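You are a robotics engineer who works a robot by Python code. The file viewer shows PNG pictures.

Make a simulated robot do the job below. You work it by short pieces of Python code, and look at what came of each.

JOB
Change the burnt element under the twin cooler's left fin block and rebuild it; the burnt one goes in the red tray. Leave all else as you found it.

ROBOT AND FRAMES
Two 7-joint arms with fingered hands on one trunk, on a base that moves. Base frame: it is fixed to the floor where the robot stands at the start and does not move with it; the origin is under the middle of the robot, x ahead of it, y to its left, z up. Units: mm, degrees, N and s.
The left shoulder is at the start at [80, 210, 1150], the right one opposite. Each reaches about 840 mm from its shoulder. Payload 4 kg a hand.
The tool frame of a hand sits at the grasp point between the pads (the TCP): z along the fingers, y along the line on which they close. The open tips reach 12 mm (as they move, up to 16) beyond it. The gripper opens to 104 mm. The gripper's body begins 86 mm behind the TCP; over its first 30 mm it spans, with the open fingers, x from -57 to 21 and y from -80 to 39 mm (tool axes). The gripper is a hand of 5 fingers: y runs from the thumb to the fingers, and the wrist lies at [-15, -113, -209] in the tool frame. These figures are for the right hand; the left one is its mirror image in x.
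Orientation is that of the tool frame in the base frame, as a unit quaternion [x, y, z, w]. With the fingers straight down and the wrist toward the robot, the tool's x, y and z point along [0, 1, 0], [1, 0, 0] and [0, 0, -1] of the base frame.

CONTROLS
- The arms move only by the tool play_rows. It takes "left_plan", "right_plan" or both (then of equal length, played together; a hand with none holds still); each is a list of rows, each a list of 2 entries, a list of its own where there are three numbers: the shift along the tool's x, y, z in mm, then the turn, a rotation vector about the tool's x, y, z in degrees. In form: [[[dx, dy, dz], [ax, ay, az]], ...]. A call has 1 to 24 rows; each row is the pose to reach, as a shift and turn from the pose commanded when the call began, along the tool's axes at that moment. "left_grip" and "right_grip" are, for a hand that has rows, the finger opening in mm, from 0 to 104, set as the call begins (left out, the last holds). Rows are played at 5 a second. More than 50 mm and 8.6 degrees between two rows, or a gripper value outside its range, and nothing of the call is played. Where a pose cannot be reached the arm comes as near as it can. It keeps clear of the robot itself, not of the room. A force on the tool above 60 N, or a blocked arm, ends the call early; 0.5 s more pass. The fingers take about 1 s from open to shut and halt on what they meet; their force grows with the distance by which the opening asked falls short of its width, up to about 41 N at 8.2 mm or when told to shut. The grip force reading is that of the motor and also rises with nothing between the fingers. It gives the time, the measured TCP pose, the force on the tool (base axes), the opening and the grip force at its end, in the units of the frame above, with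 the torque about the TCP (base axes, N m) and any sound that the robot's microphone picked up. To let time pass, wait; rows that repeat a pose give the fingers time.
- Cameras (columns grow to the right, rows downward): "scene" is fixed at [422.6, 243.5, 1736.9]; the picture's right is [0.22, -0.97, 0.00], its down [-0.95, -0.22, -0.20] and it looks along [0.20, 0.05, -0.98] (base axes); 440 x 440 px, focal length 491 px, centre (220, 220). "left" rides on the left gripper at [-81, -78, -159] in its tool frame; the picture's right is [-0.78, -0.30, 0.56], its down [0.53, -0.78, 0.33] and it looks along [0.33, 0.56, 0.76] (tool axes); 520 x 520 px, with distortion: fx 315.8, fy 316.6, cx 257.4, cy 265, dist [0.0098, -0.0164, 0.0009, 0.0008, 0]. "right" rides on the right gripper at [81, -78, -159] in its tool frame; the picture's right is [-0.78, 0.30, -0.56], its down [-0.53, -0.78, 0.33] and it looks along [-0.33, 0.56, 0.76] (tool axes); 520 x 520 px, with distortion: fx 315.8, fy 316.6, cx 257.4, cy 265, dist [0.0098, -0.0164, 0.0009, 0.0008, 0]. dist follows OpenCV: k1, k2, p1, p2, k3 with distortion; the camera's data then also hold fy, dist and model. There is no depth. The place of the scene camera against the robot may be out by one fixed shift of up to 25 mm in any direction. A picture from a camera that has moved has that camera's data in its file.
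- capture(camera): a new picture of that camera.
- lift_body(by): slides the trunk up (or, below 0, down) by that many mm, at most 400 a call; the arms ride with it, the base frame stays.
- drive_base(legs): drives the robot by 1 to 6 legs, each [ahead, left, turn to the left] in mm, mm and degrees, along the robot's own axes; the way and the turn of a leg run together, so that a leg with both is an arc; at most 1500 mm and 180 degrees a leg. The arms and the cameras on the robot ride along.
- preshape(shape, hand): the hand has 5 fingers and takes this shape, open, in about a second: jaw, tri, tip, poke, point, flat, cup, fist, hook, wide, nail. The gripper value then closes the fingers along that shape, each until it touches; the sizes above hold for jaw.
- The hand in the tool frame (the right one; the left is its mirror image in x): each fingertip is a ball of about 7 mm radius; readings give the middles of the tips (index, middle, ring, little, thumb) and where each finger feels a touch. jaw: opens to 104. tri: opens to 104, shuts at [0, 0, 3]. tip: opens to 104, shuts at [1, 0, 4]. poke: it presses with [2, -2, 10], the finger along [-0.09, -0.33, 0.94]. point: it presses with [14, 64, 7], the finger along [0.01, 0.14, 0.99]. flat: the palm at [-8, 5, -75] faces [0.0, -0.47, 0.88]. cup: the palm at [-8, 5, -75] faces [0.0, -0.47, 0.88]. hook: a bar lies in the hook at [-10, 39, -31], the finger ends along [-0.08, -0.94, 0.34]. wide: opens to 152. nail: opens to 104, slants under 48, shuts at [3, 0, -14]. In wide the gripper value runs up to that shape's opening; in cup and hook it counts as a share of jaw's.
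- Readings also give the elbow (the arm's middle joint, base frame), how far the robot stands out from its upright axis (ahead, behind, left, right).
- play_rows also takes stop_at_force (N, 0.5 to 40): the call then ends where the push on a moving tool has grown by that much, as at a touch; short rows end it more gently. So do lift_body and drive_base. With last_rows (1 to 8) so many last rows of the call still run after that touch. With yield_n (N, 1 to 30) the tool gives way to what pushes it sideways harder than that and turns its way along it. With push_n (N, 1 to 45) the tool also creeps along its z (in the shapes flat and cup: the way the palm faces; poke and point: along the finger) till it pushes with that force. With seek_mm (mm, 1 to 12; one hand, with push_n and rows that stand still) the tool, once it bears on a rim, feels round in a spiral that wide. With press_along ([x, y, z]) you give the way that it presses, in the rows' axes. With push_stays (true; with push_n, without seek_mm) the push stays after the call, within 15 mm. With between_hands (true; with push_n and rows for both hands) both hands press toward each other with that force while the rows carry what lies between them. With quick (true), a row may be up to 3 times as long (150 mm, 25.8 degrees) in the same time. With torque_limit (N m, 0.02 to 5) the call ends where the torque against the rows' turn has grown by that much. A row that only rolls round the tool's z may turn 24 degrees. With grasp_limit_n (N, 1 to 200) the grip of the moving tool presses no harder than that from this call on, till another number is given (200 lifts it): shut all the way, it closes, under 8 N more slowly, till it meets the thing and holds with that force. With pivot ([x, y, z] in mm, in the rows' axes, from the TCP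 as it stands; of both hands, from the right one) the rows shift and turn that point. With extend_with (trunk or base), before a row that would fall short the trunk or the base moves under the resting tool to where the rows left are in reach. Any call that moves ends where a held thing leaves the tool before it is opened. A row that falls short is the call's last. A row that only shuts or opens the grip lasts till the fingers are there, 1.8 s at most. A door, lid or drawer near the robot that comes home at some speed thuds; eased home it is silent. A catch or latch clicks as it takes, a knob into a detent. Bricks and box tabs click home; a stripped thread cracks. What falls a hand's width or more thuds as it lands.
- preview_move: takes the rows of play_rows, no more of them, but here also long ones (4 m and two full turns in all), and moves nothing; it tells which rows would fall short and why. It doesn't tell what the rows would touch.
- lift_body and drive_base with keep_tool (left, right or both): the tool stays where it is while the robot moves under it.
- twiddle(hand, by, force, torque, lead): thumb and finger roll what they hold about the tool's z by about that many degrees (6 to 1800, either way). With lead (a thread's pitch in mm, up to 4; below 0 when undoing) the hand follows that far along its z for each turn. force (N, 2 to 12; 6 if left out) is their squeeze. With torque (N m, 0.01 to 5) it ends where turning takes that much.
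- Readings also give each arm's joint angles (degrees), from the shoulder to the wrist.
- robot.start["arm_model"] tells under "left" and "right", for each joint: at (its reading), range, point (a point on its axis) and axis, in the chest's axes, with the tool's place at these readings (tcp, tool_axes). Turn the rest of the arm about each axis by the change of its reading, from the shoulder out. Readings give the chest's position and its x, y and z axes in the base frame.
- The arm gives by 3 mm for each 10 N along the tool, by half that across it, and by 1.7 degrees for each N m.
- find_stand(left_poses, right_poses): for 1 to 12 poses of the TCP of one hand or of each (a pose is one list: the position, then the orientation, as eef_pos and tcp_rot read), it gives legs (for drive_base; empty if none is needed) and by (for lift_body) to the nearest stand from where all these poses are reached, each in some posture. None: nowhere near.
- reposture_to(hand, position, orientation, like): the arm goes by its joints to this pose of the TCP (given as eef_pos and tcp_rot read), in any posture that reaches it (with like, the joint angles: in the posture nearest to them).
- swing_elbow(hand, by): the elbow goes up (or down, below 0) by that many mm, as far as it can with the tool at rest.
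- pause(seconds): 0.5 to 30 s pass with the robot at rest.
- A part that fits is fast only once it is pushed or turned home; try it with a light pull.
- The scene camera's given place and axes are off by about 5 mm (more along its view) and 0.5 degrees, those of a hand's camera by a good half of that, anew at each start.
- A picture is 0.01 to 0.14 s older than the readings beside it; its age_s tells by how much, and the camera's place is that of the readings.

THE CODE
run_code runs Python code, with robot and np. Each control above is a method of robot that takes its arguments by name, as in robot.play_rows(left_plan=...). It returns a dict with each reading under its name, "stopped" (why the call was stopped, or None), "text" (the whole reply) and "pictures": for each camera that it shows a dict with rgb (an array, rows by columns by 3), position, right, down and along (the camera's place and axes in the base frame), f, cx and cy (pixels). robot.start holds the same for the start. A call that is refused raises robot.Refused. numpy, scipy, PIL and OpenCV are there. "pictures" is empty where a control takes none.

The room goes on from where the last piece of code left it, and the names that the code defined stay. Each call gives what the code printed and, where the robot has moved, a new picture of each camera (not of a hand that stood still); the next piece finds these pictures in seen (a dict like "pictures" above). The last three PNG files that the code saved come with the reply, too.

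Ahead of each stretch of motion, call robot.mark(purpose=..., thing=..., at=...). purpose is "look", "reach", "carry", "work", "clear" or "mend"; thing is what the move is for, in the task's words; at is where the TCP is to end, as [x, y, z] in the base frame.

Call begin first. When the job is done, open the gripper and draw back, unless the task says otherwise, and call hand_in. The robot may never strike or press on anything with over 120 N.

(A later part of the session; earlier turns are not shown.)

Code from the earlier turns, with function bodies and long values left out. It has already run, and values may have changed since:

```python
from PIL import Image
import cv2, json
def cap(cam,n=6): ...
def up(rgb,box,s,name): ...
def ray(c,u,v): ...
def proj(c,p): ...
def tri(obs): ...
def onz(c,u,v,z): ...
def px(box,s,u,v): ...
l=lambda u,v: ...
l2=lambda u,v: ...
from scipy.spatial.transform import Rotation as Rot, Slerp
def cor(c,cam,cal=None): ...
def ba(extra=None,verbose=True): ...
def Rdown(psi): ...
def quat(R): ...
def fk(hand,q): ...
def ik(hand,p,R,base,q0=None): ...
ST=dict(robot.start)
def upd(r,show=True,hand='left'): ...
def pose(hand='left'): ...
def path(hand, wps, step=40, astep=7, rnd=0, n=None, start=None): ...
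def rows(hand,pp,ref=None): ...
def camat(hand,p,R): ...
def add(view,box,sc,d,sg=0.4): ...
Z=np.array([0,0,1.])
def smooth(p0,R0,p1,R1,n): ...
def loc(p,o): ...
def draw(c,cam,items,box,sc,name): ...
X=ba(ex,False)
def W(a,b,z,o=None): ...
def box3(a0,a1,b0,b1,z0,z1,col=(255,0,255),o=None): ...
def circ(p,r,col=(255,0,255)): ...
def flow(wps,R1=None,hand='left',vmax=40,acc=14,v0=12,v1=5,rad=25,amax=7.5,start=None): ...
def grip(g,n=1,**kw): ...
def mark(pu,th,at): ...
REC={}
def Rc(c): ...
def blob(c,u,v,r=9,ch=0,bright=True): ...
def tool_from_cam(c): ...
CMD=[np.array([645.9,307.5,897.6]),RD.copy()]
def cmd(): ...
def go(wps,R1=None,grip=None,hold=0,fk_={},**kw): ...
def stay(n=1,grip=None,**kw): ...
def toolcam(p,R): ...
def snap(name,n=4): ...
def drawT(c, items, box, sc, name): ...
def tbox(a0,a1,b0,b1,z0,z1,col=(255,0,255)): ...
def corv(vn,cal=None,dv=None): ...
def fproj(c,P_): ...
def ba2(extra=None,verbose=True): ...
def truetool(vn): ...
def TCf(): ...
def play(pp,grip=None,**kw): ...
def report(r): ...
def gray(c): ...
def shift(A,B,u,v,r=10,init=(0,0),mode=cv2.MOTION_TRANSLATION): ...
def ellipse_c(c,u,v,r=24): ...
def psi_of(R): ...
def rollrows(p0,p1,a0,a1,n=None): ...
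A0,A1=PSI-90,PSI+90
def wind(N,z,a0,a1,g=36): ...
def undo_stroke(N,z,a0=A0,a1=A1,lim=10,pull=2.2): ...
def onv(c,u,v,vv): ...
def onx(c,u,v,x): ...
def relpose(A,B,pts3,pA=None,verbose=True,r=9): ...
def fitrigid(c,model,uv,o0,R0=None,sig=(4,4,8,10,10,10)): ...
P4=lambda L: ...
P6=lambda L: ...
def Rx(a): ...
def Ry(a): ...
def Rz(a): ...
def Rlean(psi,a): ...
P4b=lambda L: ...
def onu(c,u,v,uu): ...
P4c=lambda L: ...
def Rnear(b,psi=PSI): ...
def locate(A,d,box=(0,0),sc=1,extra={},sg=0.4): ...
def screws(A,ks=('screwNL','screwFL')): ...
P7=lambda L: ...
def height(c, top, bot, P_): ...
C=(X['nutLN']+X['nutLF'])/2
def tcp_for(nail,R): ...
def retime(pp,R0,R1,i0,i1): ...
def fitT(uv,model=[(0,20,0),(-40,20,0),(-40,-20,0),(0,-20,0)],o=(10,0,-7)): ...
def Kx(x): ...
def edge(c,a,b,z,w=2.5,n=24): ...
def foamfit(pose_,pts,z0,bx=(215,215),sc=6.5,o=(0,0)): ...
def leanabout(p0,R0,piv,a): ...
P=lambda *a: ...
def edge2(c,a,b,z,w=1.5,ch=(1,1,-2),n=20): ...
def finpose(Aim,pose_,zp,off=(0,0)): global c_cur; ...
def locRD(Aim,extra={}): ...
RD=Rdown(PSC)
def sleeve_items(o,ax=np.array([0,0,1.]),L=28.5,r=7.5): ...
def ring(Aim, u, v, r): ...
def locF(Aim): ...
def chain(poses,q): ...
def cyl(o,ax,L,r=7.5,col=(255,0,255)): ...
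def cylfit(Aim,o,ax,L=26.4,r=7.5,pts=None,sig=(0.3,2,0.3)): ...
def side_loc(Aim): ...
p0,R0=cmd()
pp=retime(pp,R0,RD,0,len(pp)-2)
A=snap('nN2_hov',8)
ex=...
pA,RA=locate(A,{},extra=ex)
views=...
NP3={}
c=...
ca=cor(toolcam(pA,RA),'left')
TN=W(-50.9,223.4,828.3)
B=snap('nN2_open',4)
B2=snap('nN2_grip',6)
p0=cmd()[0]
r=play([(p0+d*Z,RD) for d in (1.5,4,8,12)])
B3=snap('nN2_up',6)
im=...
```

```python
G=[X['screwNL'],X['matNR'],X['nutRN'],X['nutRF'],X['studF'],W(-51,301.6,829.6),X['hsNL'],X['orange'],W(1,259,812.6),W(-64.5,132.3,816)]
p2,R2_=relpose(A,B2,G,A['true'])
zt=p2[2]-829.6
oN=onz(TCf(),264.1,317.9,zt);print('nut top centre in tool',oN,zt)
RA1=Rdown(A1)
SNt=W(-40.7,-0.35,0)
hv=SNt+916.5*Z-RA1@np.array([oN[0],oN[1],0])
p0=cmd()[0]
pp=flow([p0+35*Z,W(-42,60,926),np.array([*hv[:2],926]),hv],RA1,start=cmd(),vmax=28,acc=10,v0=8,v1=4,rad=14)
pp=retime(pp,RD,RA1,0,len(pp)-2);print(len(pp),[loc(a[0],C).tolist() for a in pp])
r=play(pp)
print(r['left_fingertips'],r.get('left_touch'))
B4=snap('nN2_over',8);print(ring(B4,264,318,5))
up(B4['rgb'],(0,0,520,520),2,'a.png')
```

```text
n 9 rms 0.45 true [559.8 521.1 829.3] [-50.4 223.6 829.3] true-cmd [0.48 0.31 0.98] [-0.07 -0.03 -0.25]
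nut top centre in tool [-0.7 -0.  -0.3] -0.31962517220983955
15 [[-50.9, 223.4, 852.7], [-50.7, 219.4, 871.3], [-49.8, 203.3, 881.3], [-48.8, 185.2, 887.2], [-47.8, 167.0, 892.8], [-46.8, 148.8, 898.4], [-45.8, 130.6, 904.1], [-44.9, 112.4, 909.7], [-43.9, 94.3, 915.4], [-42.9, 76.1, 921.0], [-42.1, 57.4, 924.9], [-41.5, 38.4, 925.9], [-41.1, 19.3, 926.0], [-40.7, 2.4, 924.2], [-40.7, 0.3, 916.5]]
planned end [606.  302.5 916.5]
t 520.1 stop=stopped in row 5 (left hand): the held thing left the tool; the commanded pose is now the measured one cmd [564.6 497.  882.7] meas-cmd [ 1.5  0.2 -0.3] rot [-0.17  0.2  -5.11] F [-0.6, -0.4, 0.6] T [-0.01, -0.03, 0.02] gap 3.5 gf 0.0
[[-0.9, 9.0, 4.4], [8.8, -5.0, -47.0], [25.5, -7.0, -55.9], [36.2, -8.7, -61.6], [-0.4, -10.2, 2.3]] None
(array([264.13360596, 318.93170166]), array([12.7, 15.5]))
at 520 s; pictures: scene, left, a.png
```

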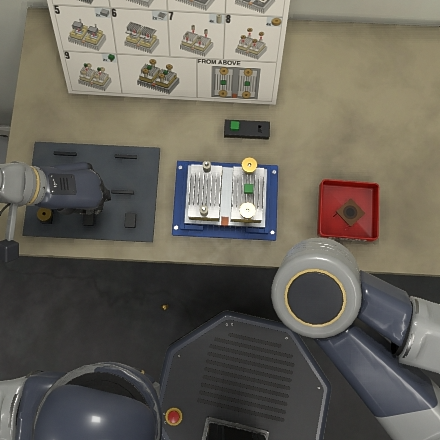

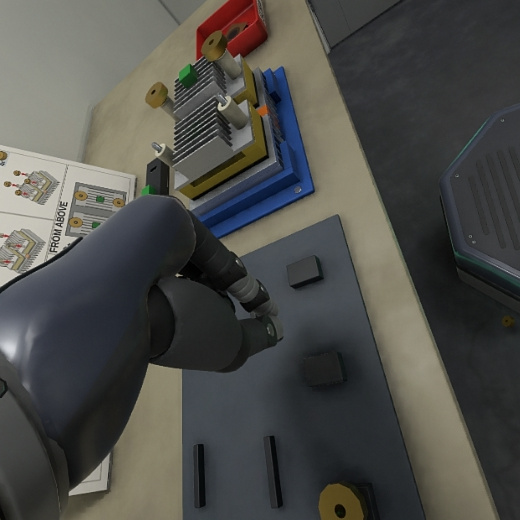

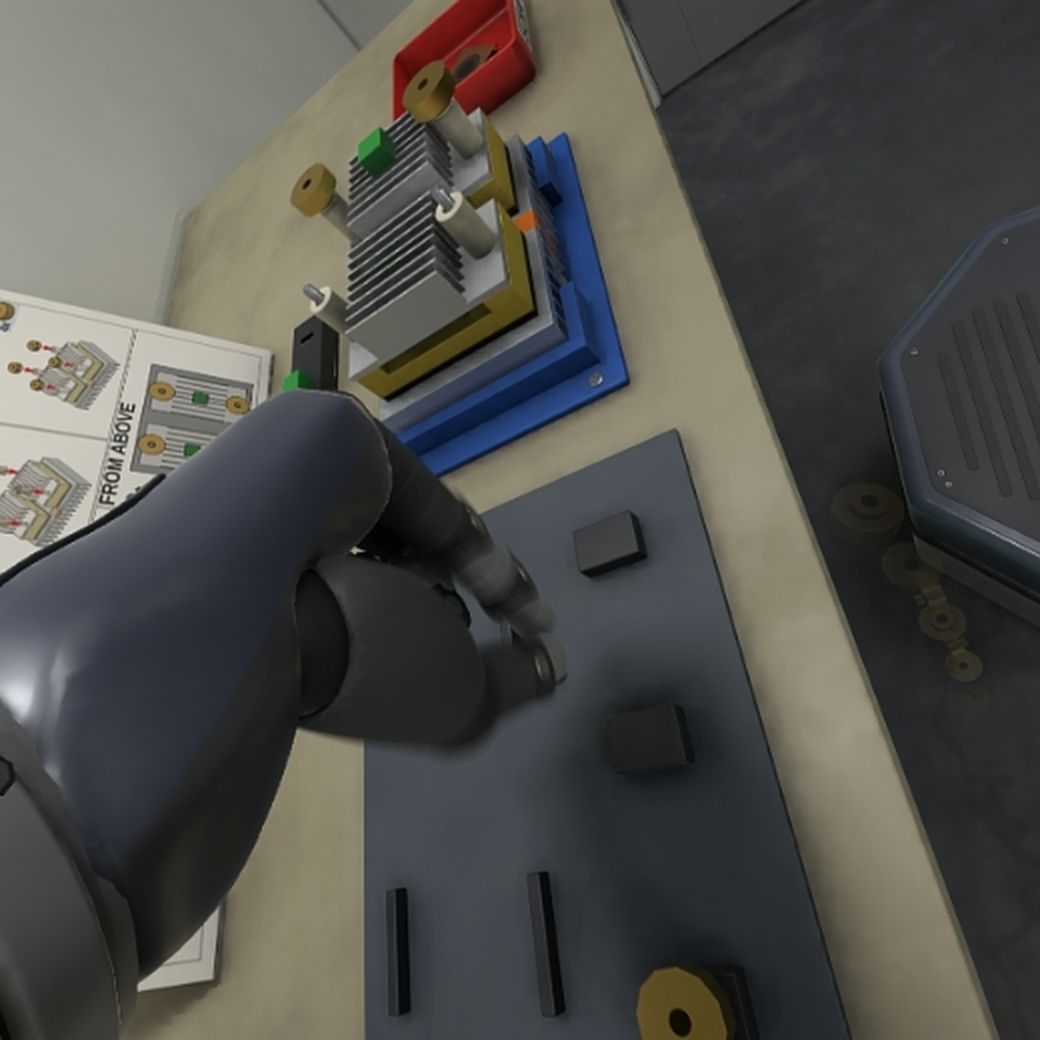

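```python
r=upd(robot.pause(seconds=1.0),False);print({k:v for k,v in r.items() if k in('heard','time_s')})
S1=cap('scene',1);S=cap('scene',8);L=snap('floor_l',6);Rr_=cap('right',4)
up(S['rgb'],(0,0,440,440),2.3,'a.png');up(L['rgb'],(0,0,520,520),2,'b.png');up(Rr_['rgb'],(0,0,520,520),2,'c.png')
print(r['text'])
```

```text
{'time_s': 523.5}
time_s: 523.5
left_eef_pos: [566.3, 496.7, 883.0]
left_tcp_rot: [0.981, 0.195, -0.002, 0.001]
left_wrist_force: [-0.1, 1.4, 0.3]
left_mean force: [-0.03, 0.05, -0.13]
left_ft_torque: [-0.01, -0.01, 0.02]
left_finger_gap: 0.0
left_grasp_force: 9.7
left_shape: tip
left_fingertips: [[-3.4, -1.4, 2.8], [8.8, -5.0, -47.0], [25.5, -7.0, -55.9], [36.2, -8.4, -62.3], [7.0, -1.2, 2.8]]
left_joint angles: [97.5, 81.0, -92.6, 96.4, 115.9, -75.8, -72.9]
left_elbow: [235.2, 625.5, 1096.5]
right_eef_pos: [558.5, -143.0, 1017.0]
right_tcp_rot: [0.708, 0.706, -0.001, 0.0]
right_wrist_force: [0.3, -0.7, 0.0]
right_mean force: [0.15, -0.15, 0.14]
right_ft_torque: [0.03, 0.02, 0.01]
right_finger_gap: 103.6
right_grasp_force: 0.0
right_shape: jaw
right_fingertips: [[7.2, 58.0, 2.8], [-11.2, 58.9, 4.5], [-27.9, 58.6, -0.2], [-43.6, 57.2, -18.9], [-0.2, -58.9, 2.5]]
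right_joint angles: [-46.3, 100.5, 65.7, 136.4, -77.5, -99.3, -88.3]
right_elbow: [483.2, 133.8, 1190.1]
trunk travel left (down, up): [-519.0, 321.0]
robot x, y, heading: [212.8, 122.8, -0.2]
stands out: [423.0, 270.0, 560.0, 325.0]
chest position: [215.9, 123.0, 1144.1]
chest axes: [[1.0, -0.0033, -0.0017], [0.0033, 1.0, -0.0015], [0.0017, 0.0014, 1.0]]
at 524 s; pictures: scene, a.png, b.png, c.png
```

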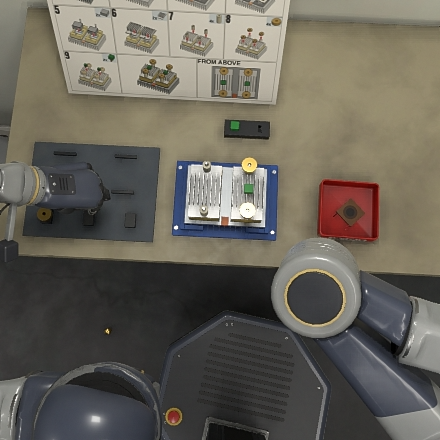

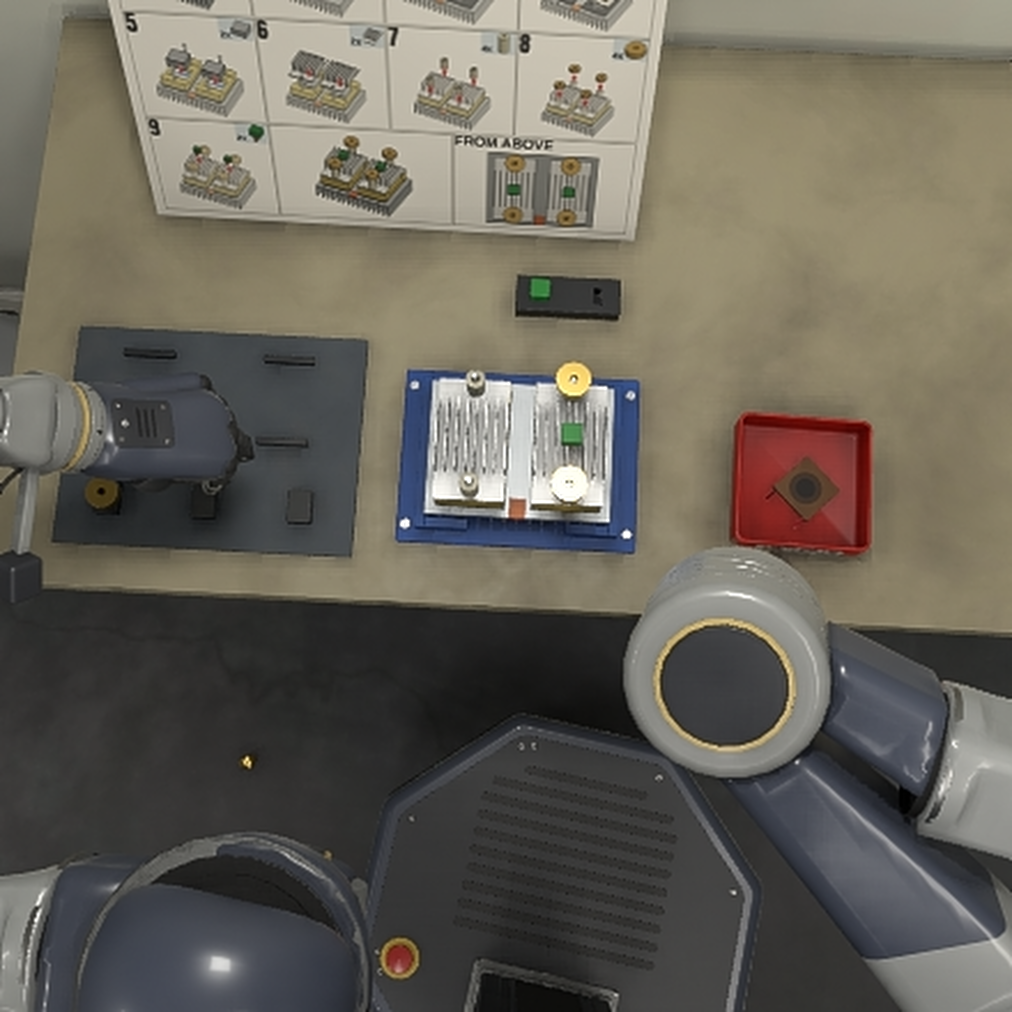

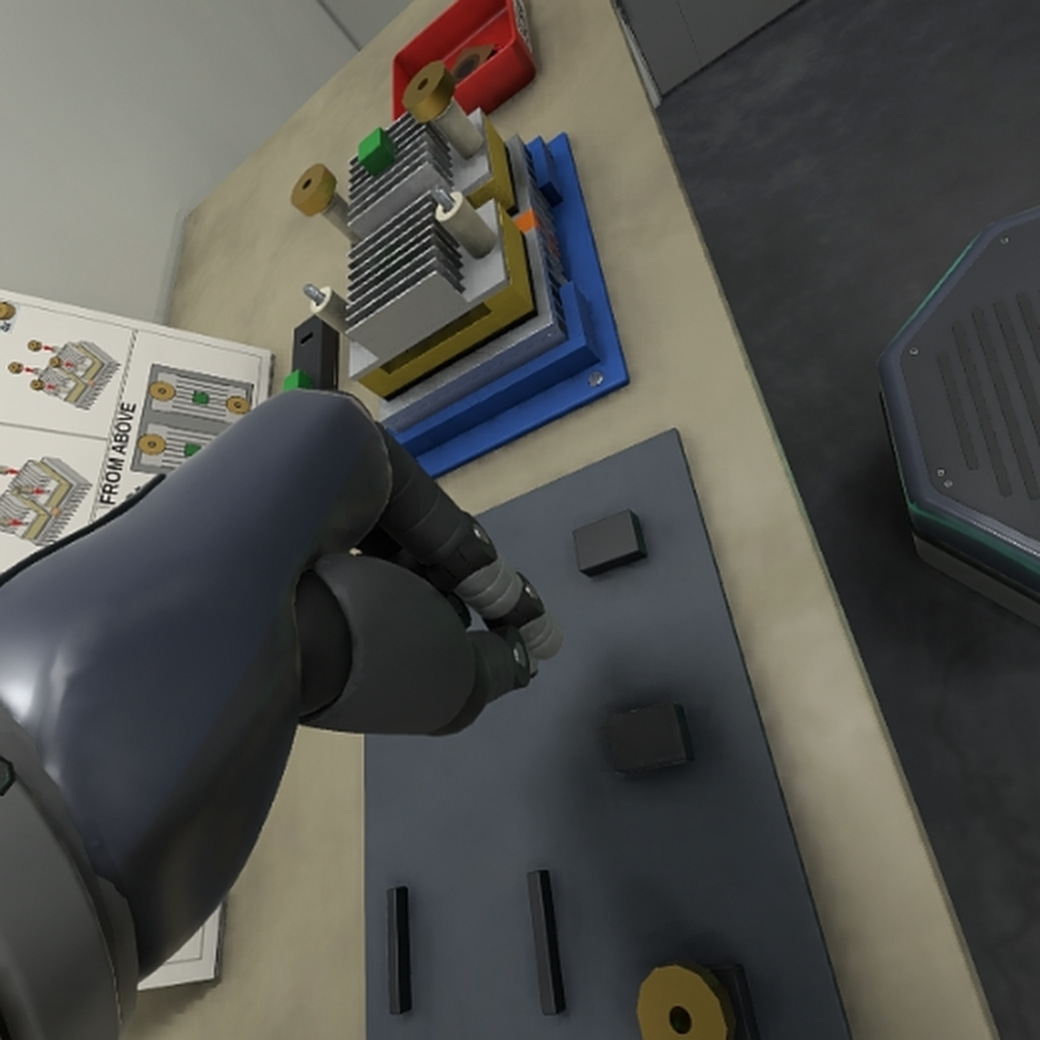

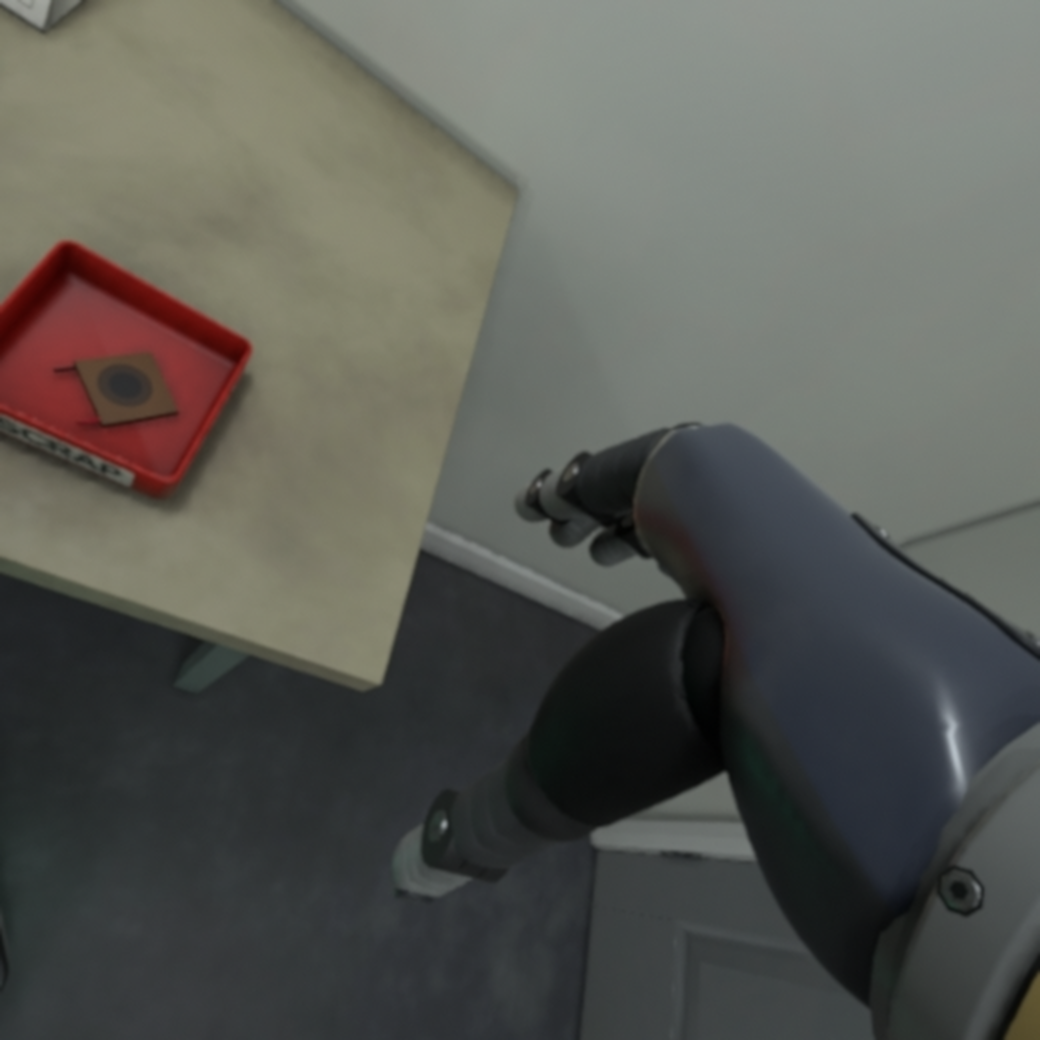

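```python
CMD[0],CMD[1]=pose()
import inspect
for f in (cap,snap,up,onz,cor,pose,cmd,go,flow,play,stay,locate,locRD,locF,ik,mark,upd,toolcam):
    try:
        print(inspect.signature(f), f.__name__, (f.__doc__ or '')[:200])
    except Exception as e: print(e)
S=cap('scene',4)
print(S.keys())
from PIL import Image
Image.fromarray(S['rgb'].astype(np.uint8)).resize((1100,1100),Image.LANCZOS).save('s.png')
up(S['rgb'],(85,310,135,355),16,'s2.png')
print(onz(cor(S,'scene'),107.5,331,6))
```

```text
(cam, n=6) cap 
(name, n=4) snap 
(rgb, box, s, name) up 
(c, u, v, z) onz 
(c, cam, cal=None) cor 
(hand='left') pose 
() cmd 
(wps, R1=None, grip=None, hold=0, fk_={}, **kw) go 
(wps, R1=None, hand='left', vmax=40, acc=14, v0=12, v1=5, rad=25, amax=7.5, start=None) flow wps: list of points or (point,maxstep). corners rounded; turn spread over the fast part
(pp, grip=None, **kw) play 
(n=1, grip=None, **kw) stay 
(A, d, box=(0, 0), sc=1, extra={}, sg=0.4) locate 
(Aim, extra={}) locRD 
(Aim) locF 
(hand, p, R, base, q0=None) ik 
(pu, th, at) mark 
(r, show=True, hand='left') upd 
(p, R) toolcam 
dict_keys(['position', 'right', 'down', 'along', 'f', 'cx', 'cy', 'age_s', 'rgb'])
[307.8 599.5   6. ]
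at 526 s; pictures: s.png, s2.png
```

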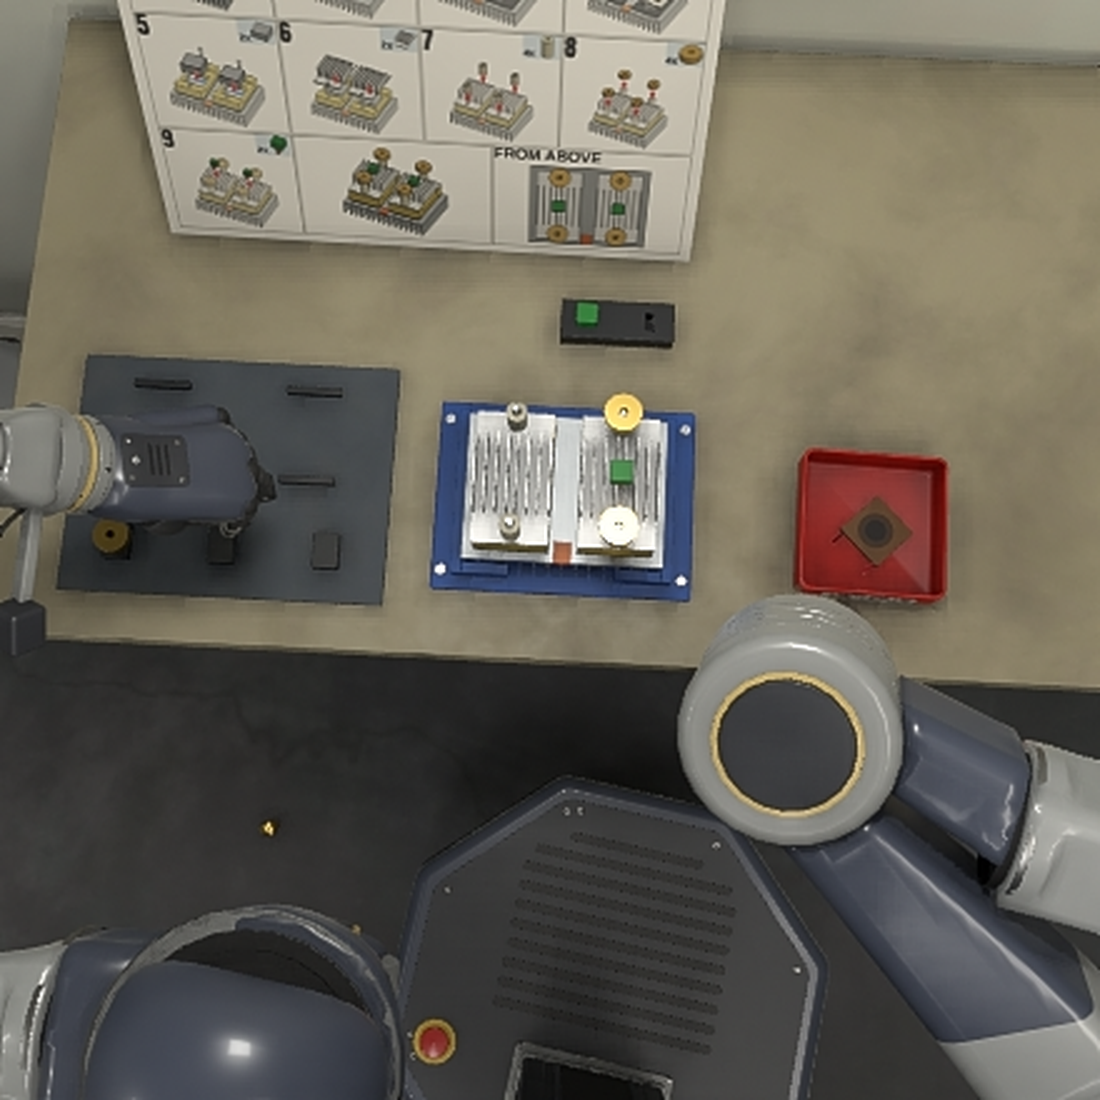

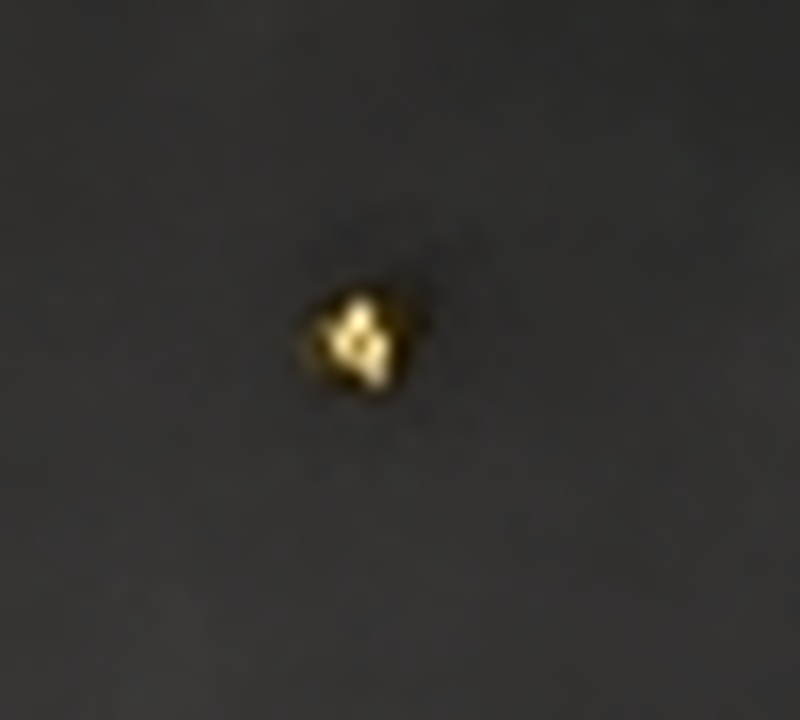

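```python
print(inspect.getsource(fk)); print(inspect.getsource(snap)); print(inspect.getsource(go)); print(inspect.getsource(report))
for k,v in ST.items():
    if k!='text': print(k,v)
NFL=np.array([307.8,599.5,6.])
for ps in (-45,0,45,90,135):
    q=Rot.from_matrix(Rdown(ps)).as_quat().tolist()
    r=robot.find_stand(left_poses=[[307.8,599.5,12.]+q,[307.8,599.5,150.]+q])
    print(ps,r['text'] if isinstance(r,dict) else r)
```

```text
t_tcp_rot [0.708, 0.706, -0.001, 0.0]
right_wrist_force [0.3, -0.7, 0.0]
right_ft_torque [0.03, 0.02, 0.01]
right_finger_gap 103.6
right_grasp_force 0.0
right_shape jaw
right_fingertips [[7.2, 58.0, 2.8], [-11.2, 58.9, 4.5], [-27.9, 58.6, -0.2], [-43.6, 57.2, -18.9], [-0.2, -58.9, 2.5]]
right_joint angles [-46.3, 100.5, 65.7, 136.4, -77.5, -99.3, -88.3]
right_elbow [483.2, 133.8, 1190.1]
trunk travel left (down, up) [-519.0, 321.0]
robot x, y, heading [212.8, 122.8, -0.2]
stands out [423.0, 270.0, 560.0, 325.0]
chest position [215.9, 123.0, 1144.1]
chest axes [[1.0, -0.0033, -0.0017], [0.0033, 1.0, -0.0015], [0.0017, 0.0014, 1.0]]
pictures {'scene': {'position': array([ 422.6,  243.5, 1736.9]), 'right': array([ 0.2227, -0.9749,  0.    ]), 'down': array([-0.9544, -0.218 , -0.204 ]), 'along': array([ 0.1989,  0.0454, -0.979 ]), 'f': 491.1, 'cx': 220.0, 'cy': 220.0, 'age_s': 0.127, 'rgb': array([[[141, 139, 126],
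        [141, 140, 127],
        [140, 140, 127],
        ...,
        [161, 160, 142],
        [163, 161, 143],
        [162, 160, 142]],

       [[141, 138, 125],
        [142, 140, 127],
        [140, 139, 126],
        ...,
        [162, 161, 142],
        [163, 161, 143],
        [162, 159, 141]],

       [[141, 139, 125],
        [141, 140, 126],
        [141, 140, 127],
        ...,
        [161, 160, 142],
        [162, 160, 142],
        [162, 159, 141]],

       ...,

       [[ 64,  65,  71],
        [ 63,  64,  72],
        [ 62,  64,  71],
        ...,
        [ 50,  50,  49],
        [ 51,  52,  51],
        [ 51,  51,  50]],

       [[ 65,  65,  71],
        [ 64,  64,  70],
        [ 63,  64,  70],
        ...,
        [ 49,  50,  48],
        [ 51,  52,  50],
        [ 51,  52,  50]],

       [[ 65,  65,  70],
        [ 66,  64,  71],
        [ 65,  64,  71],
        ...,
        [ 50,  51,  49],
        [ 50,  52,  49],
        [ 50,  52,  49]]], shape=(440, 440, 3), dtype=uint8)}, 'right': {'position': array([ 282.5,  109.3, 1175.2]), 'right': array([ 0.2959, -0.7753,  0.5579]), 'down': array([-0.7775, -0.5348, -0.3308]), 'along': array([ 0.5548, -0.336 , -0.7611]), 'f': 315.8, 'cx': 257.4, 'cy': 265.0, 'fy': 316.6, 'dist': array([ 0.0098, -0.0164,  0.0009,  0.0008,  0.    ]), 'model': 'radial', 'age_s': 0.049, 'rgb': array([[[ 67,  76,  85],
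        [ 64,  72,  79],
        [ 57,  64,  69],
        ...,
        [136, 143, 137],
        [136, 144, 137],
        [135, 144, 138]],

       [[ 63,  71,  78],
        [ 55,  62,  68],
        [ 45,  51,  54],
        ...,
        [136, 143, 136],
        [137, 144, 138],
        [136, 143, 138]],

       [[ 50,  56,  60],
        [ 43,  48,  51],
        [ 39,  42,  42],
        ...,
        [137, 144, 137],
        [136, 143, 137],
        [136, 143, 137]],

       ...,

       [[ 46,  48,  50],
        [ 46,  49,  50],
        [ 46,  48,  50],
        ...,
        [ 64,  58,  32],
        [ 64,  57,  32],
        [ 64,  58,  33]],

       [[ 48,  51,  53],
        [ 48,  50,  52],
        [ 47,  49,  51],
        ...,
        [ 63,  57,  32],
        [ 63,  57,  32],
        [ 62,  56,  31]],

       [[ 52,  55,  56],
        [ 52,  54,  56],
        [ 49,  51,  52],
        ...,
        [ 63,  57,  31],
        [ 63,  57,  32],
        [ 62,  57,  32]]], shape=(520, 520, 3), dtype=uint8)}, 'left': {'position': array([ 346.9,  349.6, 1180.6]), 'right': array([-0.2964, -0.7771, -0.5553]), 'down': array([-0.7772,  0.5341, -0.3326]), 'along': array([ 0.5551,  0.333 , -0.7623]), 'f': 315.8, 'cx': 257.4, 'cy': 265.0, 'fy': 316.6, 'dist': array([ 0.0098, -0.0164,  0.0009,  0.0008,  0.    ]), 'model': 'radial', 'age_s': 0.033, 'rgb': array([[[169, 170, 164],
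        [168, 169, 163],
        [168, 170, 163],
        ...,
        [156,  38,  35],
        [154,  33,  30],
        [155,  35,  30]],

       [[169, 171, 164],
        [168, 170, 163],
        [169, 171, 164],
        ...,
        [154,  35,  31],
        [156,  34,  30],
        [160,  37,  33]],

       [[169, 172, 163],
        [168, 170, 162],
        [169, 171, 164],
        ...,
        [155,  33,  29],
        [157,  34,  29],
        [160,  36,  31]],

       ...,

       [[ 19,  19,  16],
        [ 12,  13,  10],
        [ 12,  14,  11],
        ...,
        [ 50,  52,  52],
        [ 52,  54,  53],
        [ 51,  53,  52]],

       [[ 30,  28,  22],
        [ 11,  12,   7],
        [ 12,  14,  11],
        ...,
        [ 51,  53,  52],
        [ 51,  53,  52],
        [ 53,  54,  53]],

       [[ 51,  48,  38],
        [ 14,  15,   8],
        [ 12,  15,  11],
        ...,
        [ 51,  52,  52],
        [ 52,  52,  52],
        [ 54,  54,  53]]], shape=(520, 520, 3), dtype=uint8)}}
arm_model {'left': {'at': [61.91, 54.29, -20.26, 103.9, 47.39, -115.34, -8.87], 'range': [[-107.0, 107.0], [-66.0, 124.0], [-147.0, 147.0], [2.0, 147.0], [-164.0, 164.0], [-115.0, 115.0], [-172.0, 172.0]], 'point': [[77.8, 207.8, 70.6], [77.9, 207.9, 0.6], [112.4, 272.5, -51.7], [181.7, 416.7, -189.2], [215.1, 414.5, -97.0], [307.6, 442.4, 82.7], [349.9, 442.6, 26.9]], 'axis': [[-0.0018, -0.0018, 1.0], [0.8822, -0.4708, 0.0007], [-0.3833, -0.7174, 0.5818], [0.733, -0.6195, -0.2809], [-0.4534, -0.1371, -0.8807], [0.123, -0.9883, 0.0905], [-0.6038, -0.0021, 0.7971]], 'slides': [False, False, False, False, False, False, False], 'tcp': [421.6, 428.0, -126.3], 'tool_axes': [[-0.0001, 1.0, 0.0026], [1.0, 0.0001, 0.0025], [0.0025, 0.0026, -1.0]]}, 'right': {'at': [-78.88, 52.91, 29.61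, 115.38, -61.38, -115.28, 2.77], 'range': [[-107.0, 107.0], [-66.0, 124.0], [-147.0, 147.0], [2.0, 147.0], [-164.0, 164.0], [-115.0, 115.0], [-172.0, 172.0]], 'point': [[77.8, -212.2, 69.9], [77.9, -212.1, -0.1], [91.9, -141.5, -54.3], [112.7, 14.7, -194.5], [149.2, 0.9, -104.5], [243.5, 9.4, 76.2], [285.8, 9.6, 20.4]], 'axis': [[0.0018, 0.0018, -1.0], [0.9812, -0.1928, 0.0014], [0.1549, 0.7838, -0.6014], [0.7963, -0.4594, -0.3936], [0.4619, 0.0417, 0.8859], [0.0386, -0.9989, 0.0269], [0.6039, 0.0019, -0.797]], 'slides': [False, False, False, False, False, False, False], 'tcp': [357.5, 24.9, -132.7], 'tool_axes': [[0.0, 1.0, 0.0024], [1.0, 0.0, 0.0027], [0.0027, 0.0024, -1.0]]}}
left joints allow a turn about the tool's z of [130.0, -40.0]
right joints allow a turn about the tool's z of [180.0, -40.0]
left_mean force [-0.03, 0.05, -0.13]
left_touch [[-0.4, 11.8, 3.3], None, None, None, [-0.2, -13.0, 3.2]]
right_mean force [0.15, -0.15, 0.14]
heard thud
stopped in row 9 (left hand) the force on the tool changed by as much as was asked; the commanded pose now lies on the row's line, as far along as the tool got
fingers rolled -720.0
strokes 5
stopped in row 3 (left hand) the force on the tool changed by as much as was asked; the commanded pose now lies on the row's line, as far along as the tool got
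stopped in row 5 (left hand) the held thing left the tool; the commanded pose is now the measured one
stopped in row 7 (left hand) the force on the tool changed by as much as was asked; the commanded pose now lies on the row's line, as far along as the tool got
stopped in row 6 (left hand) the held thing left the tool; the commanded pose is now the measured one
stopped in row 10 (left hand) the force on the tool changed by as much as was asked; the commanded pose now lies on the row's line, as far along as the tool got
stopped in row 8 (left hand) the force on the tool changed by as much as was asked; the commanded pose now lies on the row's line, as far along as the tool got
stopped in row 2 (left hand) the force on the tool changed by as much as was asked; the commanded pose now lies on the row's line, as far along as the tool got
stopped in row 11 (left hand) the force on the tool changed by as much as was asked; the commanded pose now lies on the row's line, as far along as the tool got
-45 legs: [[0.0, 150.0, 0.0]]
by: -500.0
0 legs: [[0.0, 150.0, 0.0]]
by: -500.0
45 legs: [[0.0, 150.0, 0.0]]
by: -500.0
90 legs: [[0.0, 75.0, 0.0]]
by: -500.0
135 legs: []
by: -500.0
at 529 s; pictures: scene
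```

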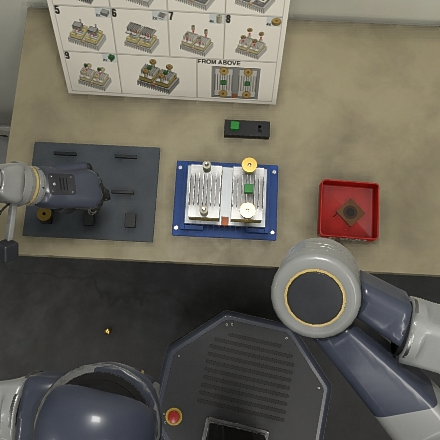

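```python
for k in ('left_joint angles','right_joint angles','right_eef_pos','left_eef_pos','left_elbow'): print(k,ST.get(k))
def chain(hand,q,base):
    bx,by,bh,bz=base;Rb=Rot.from_euler('z',bh,degrees=True).as_matrix()
    a,b,pts=fk(hand,q)
    return np.array([Rb@p+[bx,by,bz] for p in list(pts)+[a]]).round(0)
B0=(214,123.9,0.19,1141.2)
print(chain('left',ST['left_joint angles'],B0))
print(chain('right',ST['right_joint angles'],B0))
```

```text
left_joint angles [97.5, 81.0, -92.6, 96.4, 115.9, -75.8, -72.9]
right_joint angles [-46.3, 100.5, 65.7, 136.4, -77.5, -99.3, -88.3]
right_eef_pos [558.5, -143.0, 1017.0]
left_eef_pos [566.3, 496.7, 883.0]
left_elbow [235.2, 625.5, 1096.5]
[[ 291.  332. 1212.]
 [ 291.  332. 1142.]
 [ 279.  420. 1128.]
 [ 232.  623. 1096.]
 [ 328.  605. 1097.]
 [ 532.  609. 1092.]
 [ 549.  570. 1036.]
 [ 563.  499.  882.]]
[[ 293.  -88. 1211.]
 [ 293.  -88. 1141.]
 [ 354.  -24. 1158.]
 [ 483.  140. 1188.]
 [ 458.   45. 1194.]
 [ 444. -156. 1223.]
 [ 487. -156. 1168.]
 [ 558. -141. 1015.]]
at 529 s; pictures: none, as the robot has not moved
```

```python
qn=np.array(ST['left_joint angles'])
for bx,by in ((50,180),(50,240),(0,240),(0,300)):
    for ps in (22,60,90,120,150):
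        out=[]
        for z in (250,120,12):
            q,e,el=ik('left',[307.8,599.5,z],Rdown(ps),(bx,by,0,635),qn)
            out.append((q.astype(int).tolist(),e,el.astype(int).tolist()))
        print(bx,by,ps,out[0],out[2])
```

```text
50 180 22 ([107, 84, -122, 90, 126, -61, -104], np.float64(0.0), [24, 669, 613]) ([68, 20, -6, 42, 29, -88, -139], np.float64(0.0), [157, 466, 347])
50 180 60 ([107, 98, -141, 103, 160, -22, -102], np.float64(0.0), [30, 666, 694]) ([107, 52, -137, 57, 140, -30, -114], np.float64(0.0), [43, 618, 461])
50 180 90 ([107, 100, -147, 114, 146, 6, -65], np.float64(3.3), [32, 664, 706]) ([107, 54, -147, 66, 29, 6, 28], np.float64(8.3), [44, 627, 474])
50 180 120 ([107, 95, -147, 122, -5, -36, 107], np.float64(1.2), [30, 669, 678]) ([107, 50, -147, 72, -23, -24, 102], np.float64(18.1), [47, 616, 457])
50 180 150 ([98, 88, -144, 125, 10, -66, 125], np.float64(0.0), [76, 684, 642]) ([107, 45, -147, 76, -16, -49, 118], np.float64(6.4), [53, 598, 434])
50 240 22 ([106, 86, -127, 101, 124, -50, -97], np.float64(0.0), [31, 732, 627]) ([101, 45, -123, 55, 107, -53, -120], np.float64(0.0), [69, 659, 430])
50 240 60 ([107, 97, -143, 113, 142, -12, -85], np.float64(0.0), [30, 727, 687]) ([107, 53, -146, 67, 146, -18, -116], np.float64(0.0), [45, 683, 467])
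50 240 90 ([107, 95, -147, 123, -7, -18, 86], np.float64(5.5), [30, 729, 681]) ([107, 50, -147, 72, -19, -5, 73], np.float64(22.1), [47, 677, 458])
50 240 120 ([107, 85, -147, 129, -4, -51, 101], np.float64(3.8), [30, 732, 628]) ([107, 45, -147, 77, -17, -33, 93], np.float64(30.4), [52, 659, 436])
50 240 150 ([91, 79, -146, 130, 8, -82, 130], np.float64(0.0), [112, 745, 596]) ([107, 38, -147, 78, -16, -58, 114], np.float64(17.5), [60, 633, 409])
0 240 22 ([101, 78, -117, 95, 115, -57, -88], np.float64(0.0), [5, 734, 581]) ([60, 14, -12, 49, 35, -84, -128], np.float64(0.0), [102, 498, 340])
0 240 60 ([103, 90, -134, 109, 111, -17, -51], np.float64(0.0), [-6, 736, 649]) ([104, 46, -133, 63, 119, -23, -93], np.float64(0.0), [9, 664, 438])
0 240 90 ([99, 93, -143, 119, 1, -21, 84], np.float64(0.0), [19, 741, 669]) ([102, 50, -147, 72, -43, -10, 101], np.float64(0.0), [17, 681, 455])
0 240 120 ([94, 86, -142, 125, 4, -54, 106], np.float64(0.0), [46, 747, 631]) ([107, 43, -147, 77, -26, -34, 100], np.float64(0.8), [5, 651, 426])
0 240 150 ([86, 75, -134, 124, 16, -84, 123], np.float64(0.0), [85, 742, 572]) ([87, 42, -146, 76, -9, -61, 128], np.float64(0.0), [79, 663, 425])
0 300 22 ([97, 79, -122, 105, 111, -46, -78], np.float64(0.0), [24, 800, 591]) ([94, 40, -120, 59, 99, -48, -108], np.float64(0.0), [46, 706, 412])
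0 300 60 ([95, 91, -140, 118, 55, -10, 10], np.float64(0.0), [36, 805, 658]) ([101, 47, -142, 71, 113, -10, -81], np.float64(0.0), [23, 732, 443])
0 300 90 ([93, 87, -145, 126, -3, -36, 88], np.float64(0.0), [49, 807, 639]) ([107, 43, -147, 77, -21, -16, 72], np.float64(5.5), [4, 712, 427])
0 300 120 ([86, 77, -143, 129, 2, -70, 109], np.float64(0.0), [87, 804, 584]) ([107, 36, -147, 78, -24, -42, 94], np.float64(12.3), [13, 685, 402])
0 300 150 ([76, 66, -133, 126, 14, -97, 128], np.float64(0.0), [131, 782, 525]) ([80, 37, -146, 77, -9, -69, 132], np.float64(0.0), [102, 702, 407])
at 529 s; pictures: none, as the robot has not moved
```

```python
mark('mend','thumb nut on the floor',[353,604,883])
r=upd(robot.drive_base(legs=[[-213.,107.,0.]]))
for k in ('robot x, y, heading','stands out','right_eef_pos','right_elbow','left_elbow','chest position'): print(k,r[k])
```

```text
t 531.9 stop None | p [353.1 605.  884.1] psi 22.48 zax [-0.004 -0.003 -1.   ] F [0.7, 0.7, 0.4] T [-0.02, -0.01, -0.01] gap 0.0 gf 10.4
robot x, y, heading [-1.8, 229.2, -0.4]
stands out [423.0, 270.0, 560.0, 325.0]
right_eef_pos [345.1, -34.5, 1018.1]
right_elbow [284.4, 240.3, 1162.3]
left_elbow [23.2, 731.3, 1096.6]
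chest position [1.7, 230.6, 1141.2]
at 532 s; pictures: scene, right, left
```

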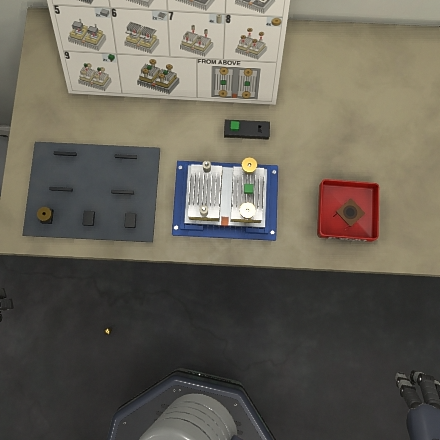

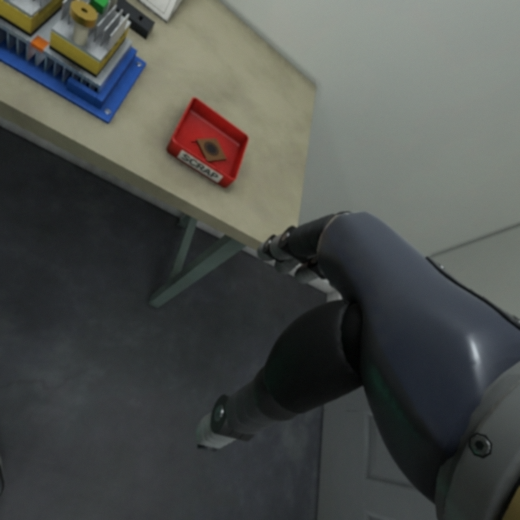

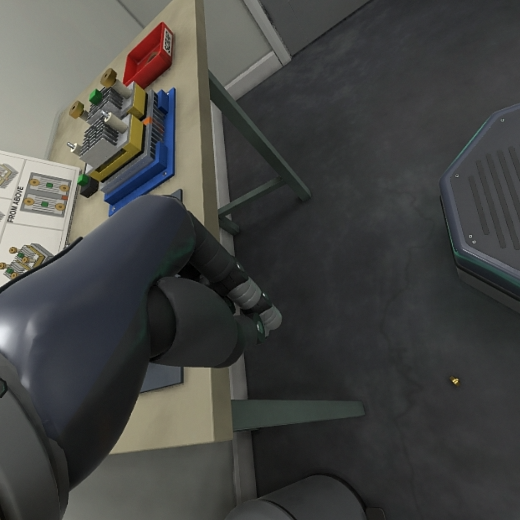

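```python
CMD[0],CMD[1]=pose()
A=snap('floor0',6);c=cor(A,'left')
up(A['rgb'],(434,361,474,401),20,'a.png')
print('nut',onz(c,454.3,381,6),'leg',onz(c,363,408,0),'bin',onz(c,370,515,0),'edge',onz(c,213,440,801.5),onz(c,205,200,801.5))
S=cap('scene',4);print(onz(cor(S,'scene'),107.5,331,6))
```

```text
nut [310.1 599.1   6. ] leg [560.7 674.8   0. ] bin [567.9 938.5   0. ] edge [456.  683.4 801.5] [495.9 423.5 801.5]
[307.8 599.5   6. ]
at 535 s; pictures: a.png
```

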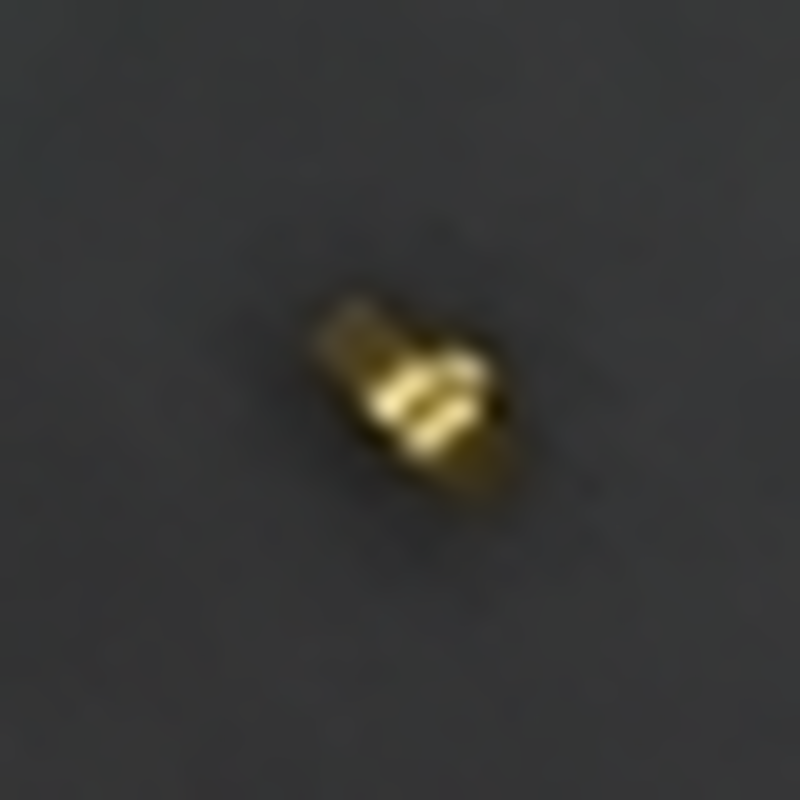

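```python
mark('mend','thumb nut on the floor',[353,605,380])
r=upd(robot.lift_body(by=-400.))
if not r.get('stopped'):
    r=upd(robot.lift_body(by=-104.))
for k in ('robot x, y, heading','trunk travel left (down, up)','right_eef_pos','left_elbow','chest position','left_joint angles'): print(k,r[k])
CMD[0],CMD[1]=pose()
A=snap('floor1',6);c=cor(A,'left');uv=proj(c,np.array([309,599,13.]));print(uv)
u,v=np.round(uv).astype(int);up(A['rgb'],(u-25,v-25,u+25,v+25),16,'a.png')
```

```text
t 539.9 stop None | p [352.1 603.6 483.8] psi 22.48 zax [-0.002 -0.002 -1.   ] F [0.2, -0.6, 0.2] T [0.0, 0.02, 0.0] gap 0.0 gf 10.1
t 541.8 stop None | p [352.4 602.6 379.1] psi 22.49 zax [-0.004 -0.001 -1.   ] F [0.7, -0.4, -0.1] T [0.01, -0.01, 0.0] gap 0.0 gf 10.4
robot x, y, heading [-1.7, 229.2, -0.4]
trunk travel left (down, up) [-12.0, 828.0]
right_eef_pos [344.7, -34.2, 515.4]
left_elbow [22.9, 729.7, 595.0]
chest position [-0.1, 229.7, 639.6]
left_joint angles [97.5, 81.0, -92.3, 96.5, 115.8, -76.1, -72.7]
[428.02369969 363.59211999]
at 542 s; pictures: scene, right, left, a.png
```

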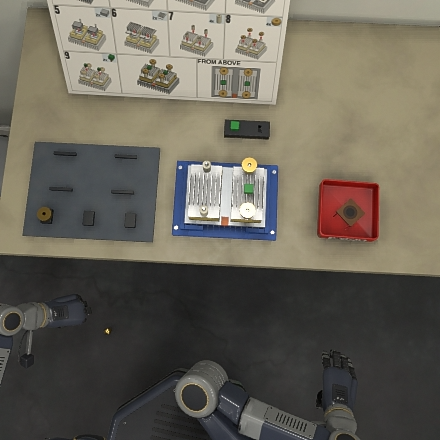

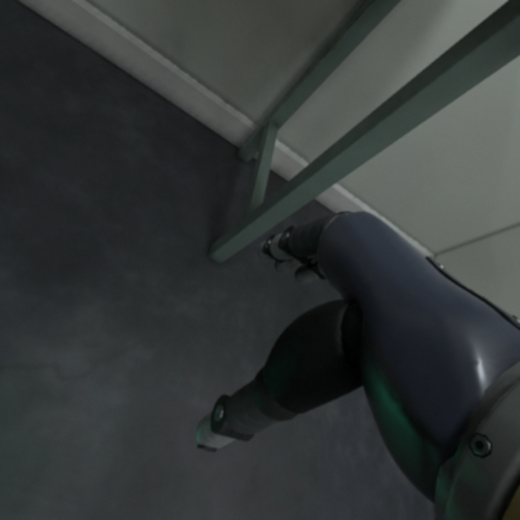

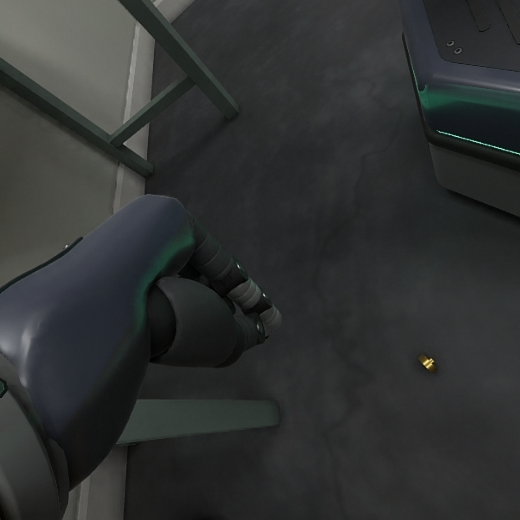

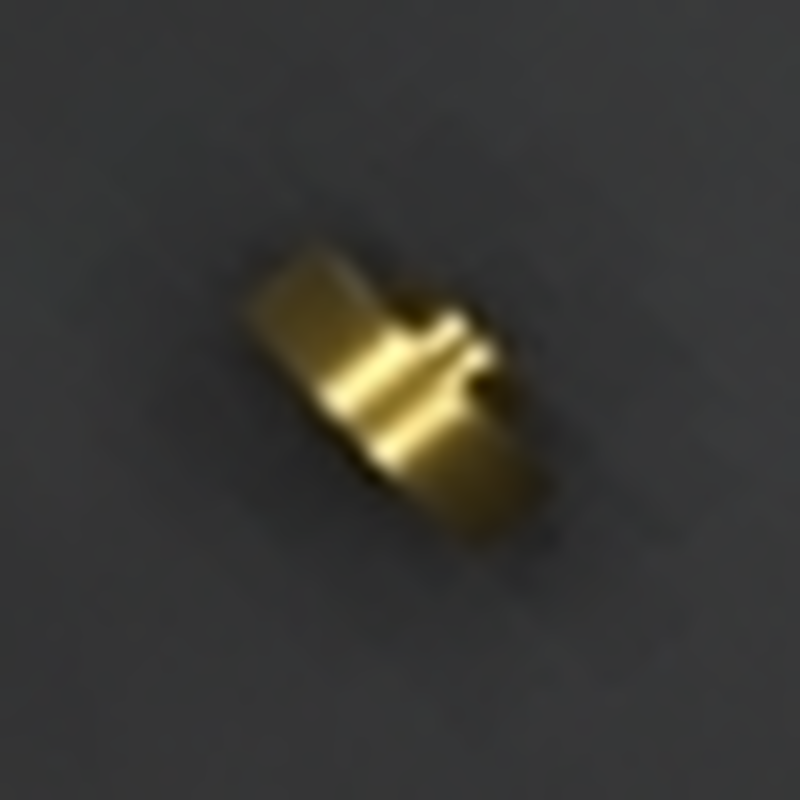

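```python
box=(u-25,v-25)
P_={k:onz(c,*px(box,16,*q),13.) for k,q in dict(a=(245,312),b=(322,243),c=(550,490),d=(478,547),h=(468,338),f=(358,432)).items()}
for k in P_: print(k,P_[k].round(1))
d_=(P_['c']+P_['d']-P_['a']-P_['b'])/2;print('dia',np.linalg.norm(d_),np.degrees(np.arctan2(d_[1],d_[0])))
ctr=(P_['a']+P_['b']+P_['c']+P_['d'])/4;print(ctr)
t_=(P_['b']+P_['c']-P_['a']-P_['d'])/2;print('thick',np.linalg.norm(t_),np.degrees(np.arctan2(t_[1],t_[0])))
print(ST['left_fingertips'])
pp=flow([np.array([335,612,60.])],Rdown(22.5),start=cmd())
print(len(pp),robot.preview_move(left_plan=rows('left',pp,cmd()))['text'])
```

```text
a [321. 591.  13.]
b [313.7 585.2  13. ]
c [299.1 606.7  13. ]
d [305.5 611.3  13. ]
h [303.4 593.8  13. ]
f [313.4 601.5  13. ]
dia 25.75485391144742 125.75749802954623
[309.825 598.55   13.   ]
thick 8.600145347608935 -142.79699111023507
[[-3.4, -1.4, 2.8], [8.8, -5.0, -47.0], [25.5, -7.0, -55.9], [36.2, -8.4, -62.3], [7.0, -1.2, 2.8]]
10 every row is in reach
left fingertips at the last pose, as now bent (base frame): [[333.0, 614.0, 57.0], [343.0, 621.0, 107.0], [356.0, 630.0, 116.0], [366.0, 635.0, 122.0], [342.0, 618.0, 58.0]]
at 544 s; pictures: scene
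```

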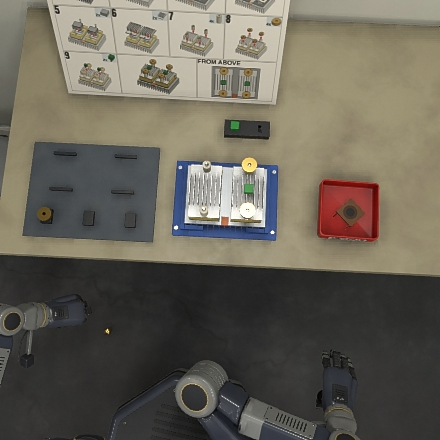

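```python
NC=np.array([309.8,598.55,0.]);dv=np.array([np.cos(np.radians(36)),np.sin(np.radians(36)),0])
mark('mend','thumb nut on the floor',(NC+26*dv+[0,0,60]).tolist())
r=go([NC+26*dv+[0,0,60.]],Rdown(36),fk_=dict(vmax=45,v0=12,v1=6))
print(ST['left_joint angles'],ST['chest position'])
A=snap('floor2',6);c=cor(A,'left');uv=proj(c,NC+[0,0,13]);print(uv)
u,v=np.round(uv).astype(int);up(A['rgb'],(u-45,v-45,u+45,v+45),9,'a.png')
```

```text
t 547.2 stop=None cmd [330.8 613.8  60. ] meas-cmd [ 1.5  2.7 -0.1] rot [0.   0.   0.11] F [-0.3, -0.7, -0.2] T [0.02, -0.02, 0.01] gap 0.0 gf 9.8
[98.1, 45.9, -111.3, 60.0, 101.3, -52.1, -100.3] [0.8, 229.8, 635.3]
[331.38316876 311.62987185]
at 547 s; pictures: scene, left, a.png
```

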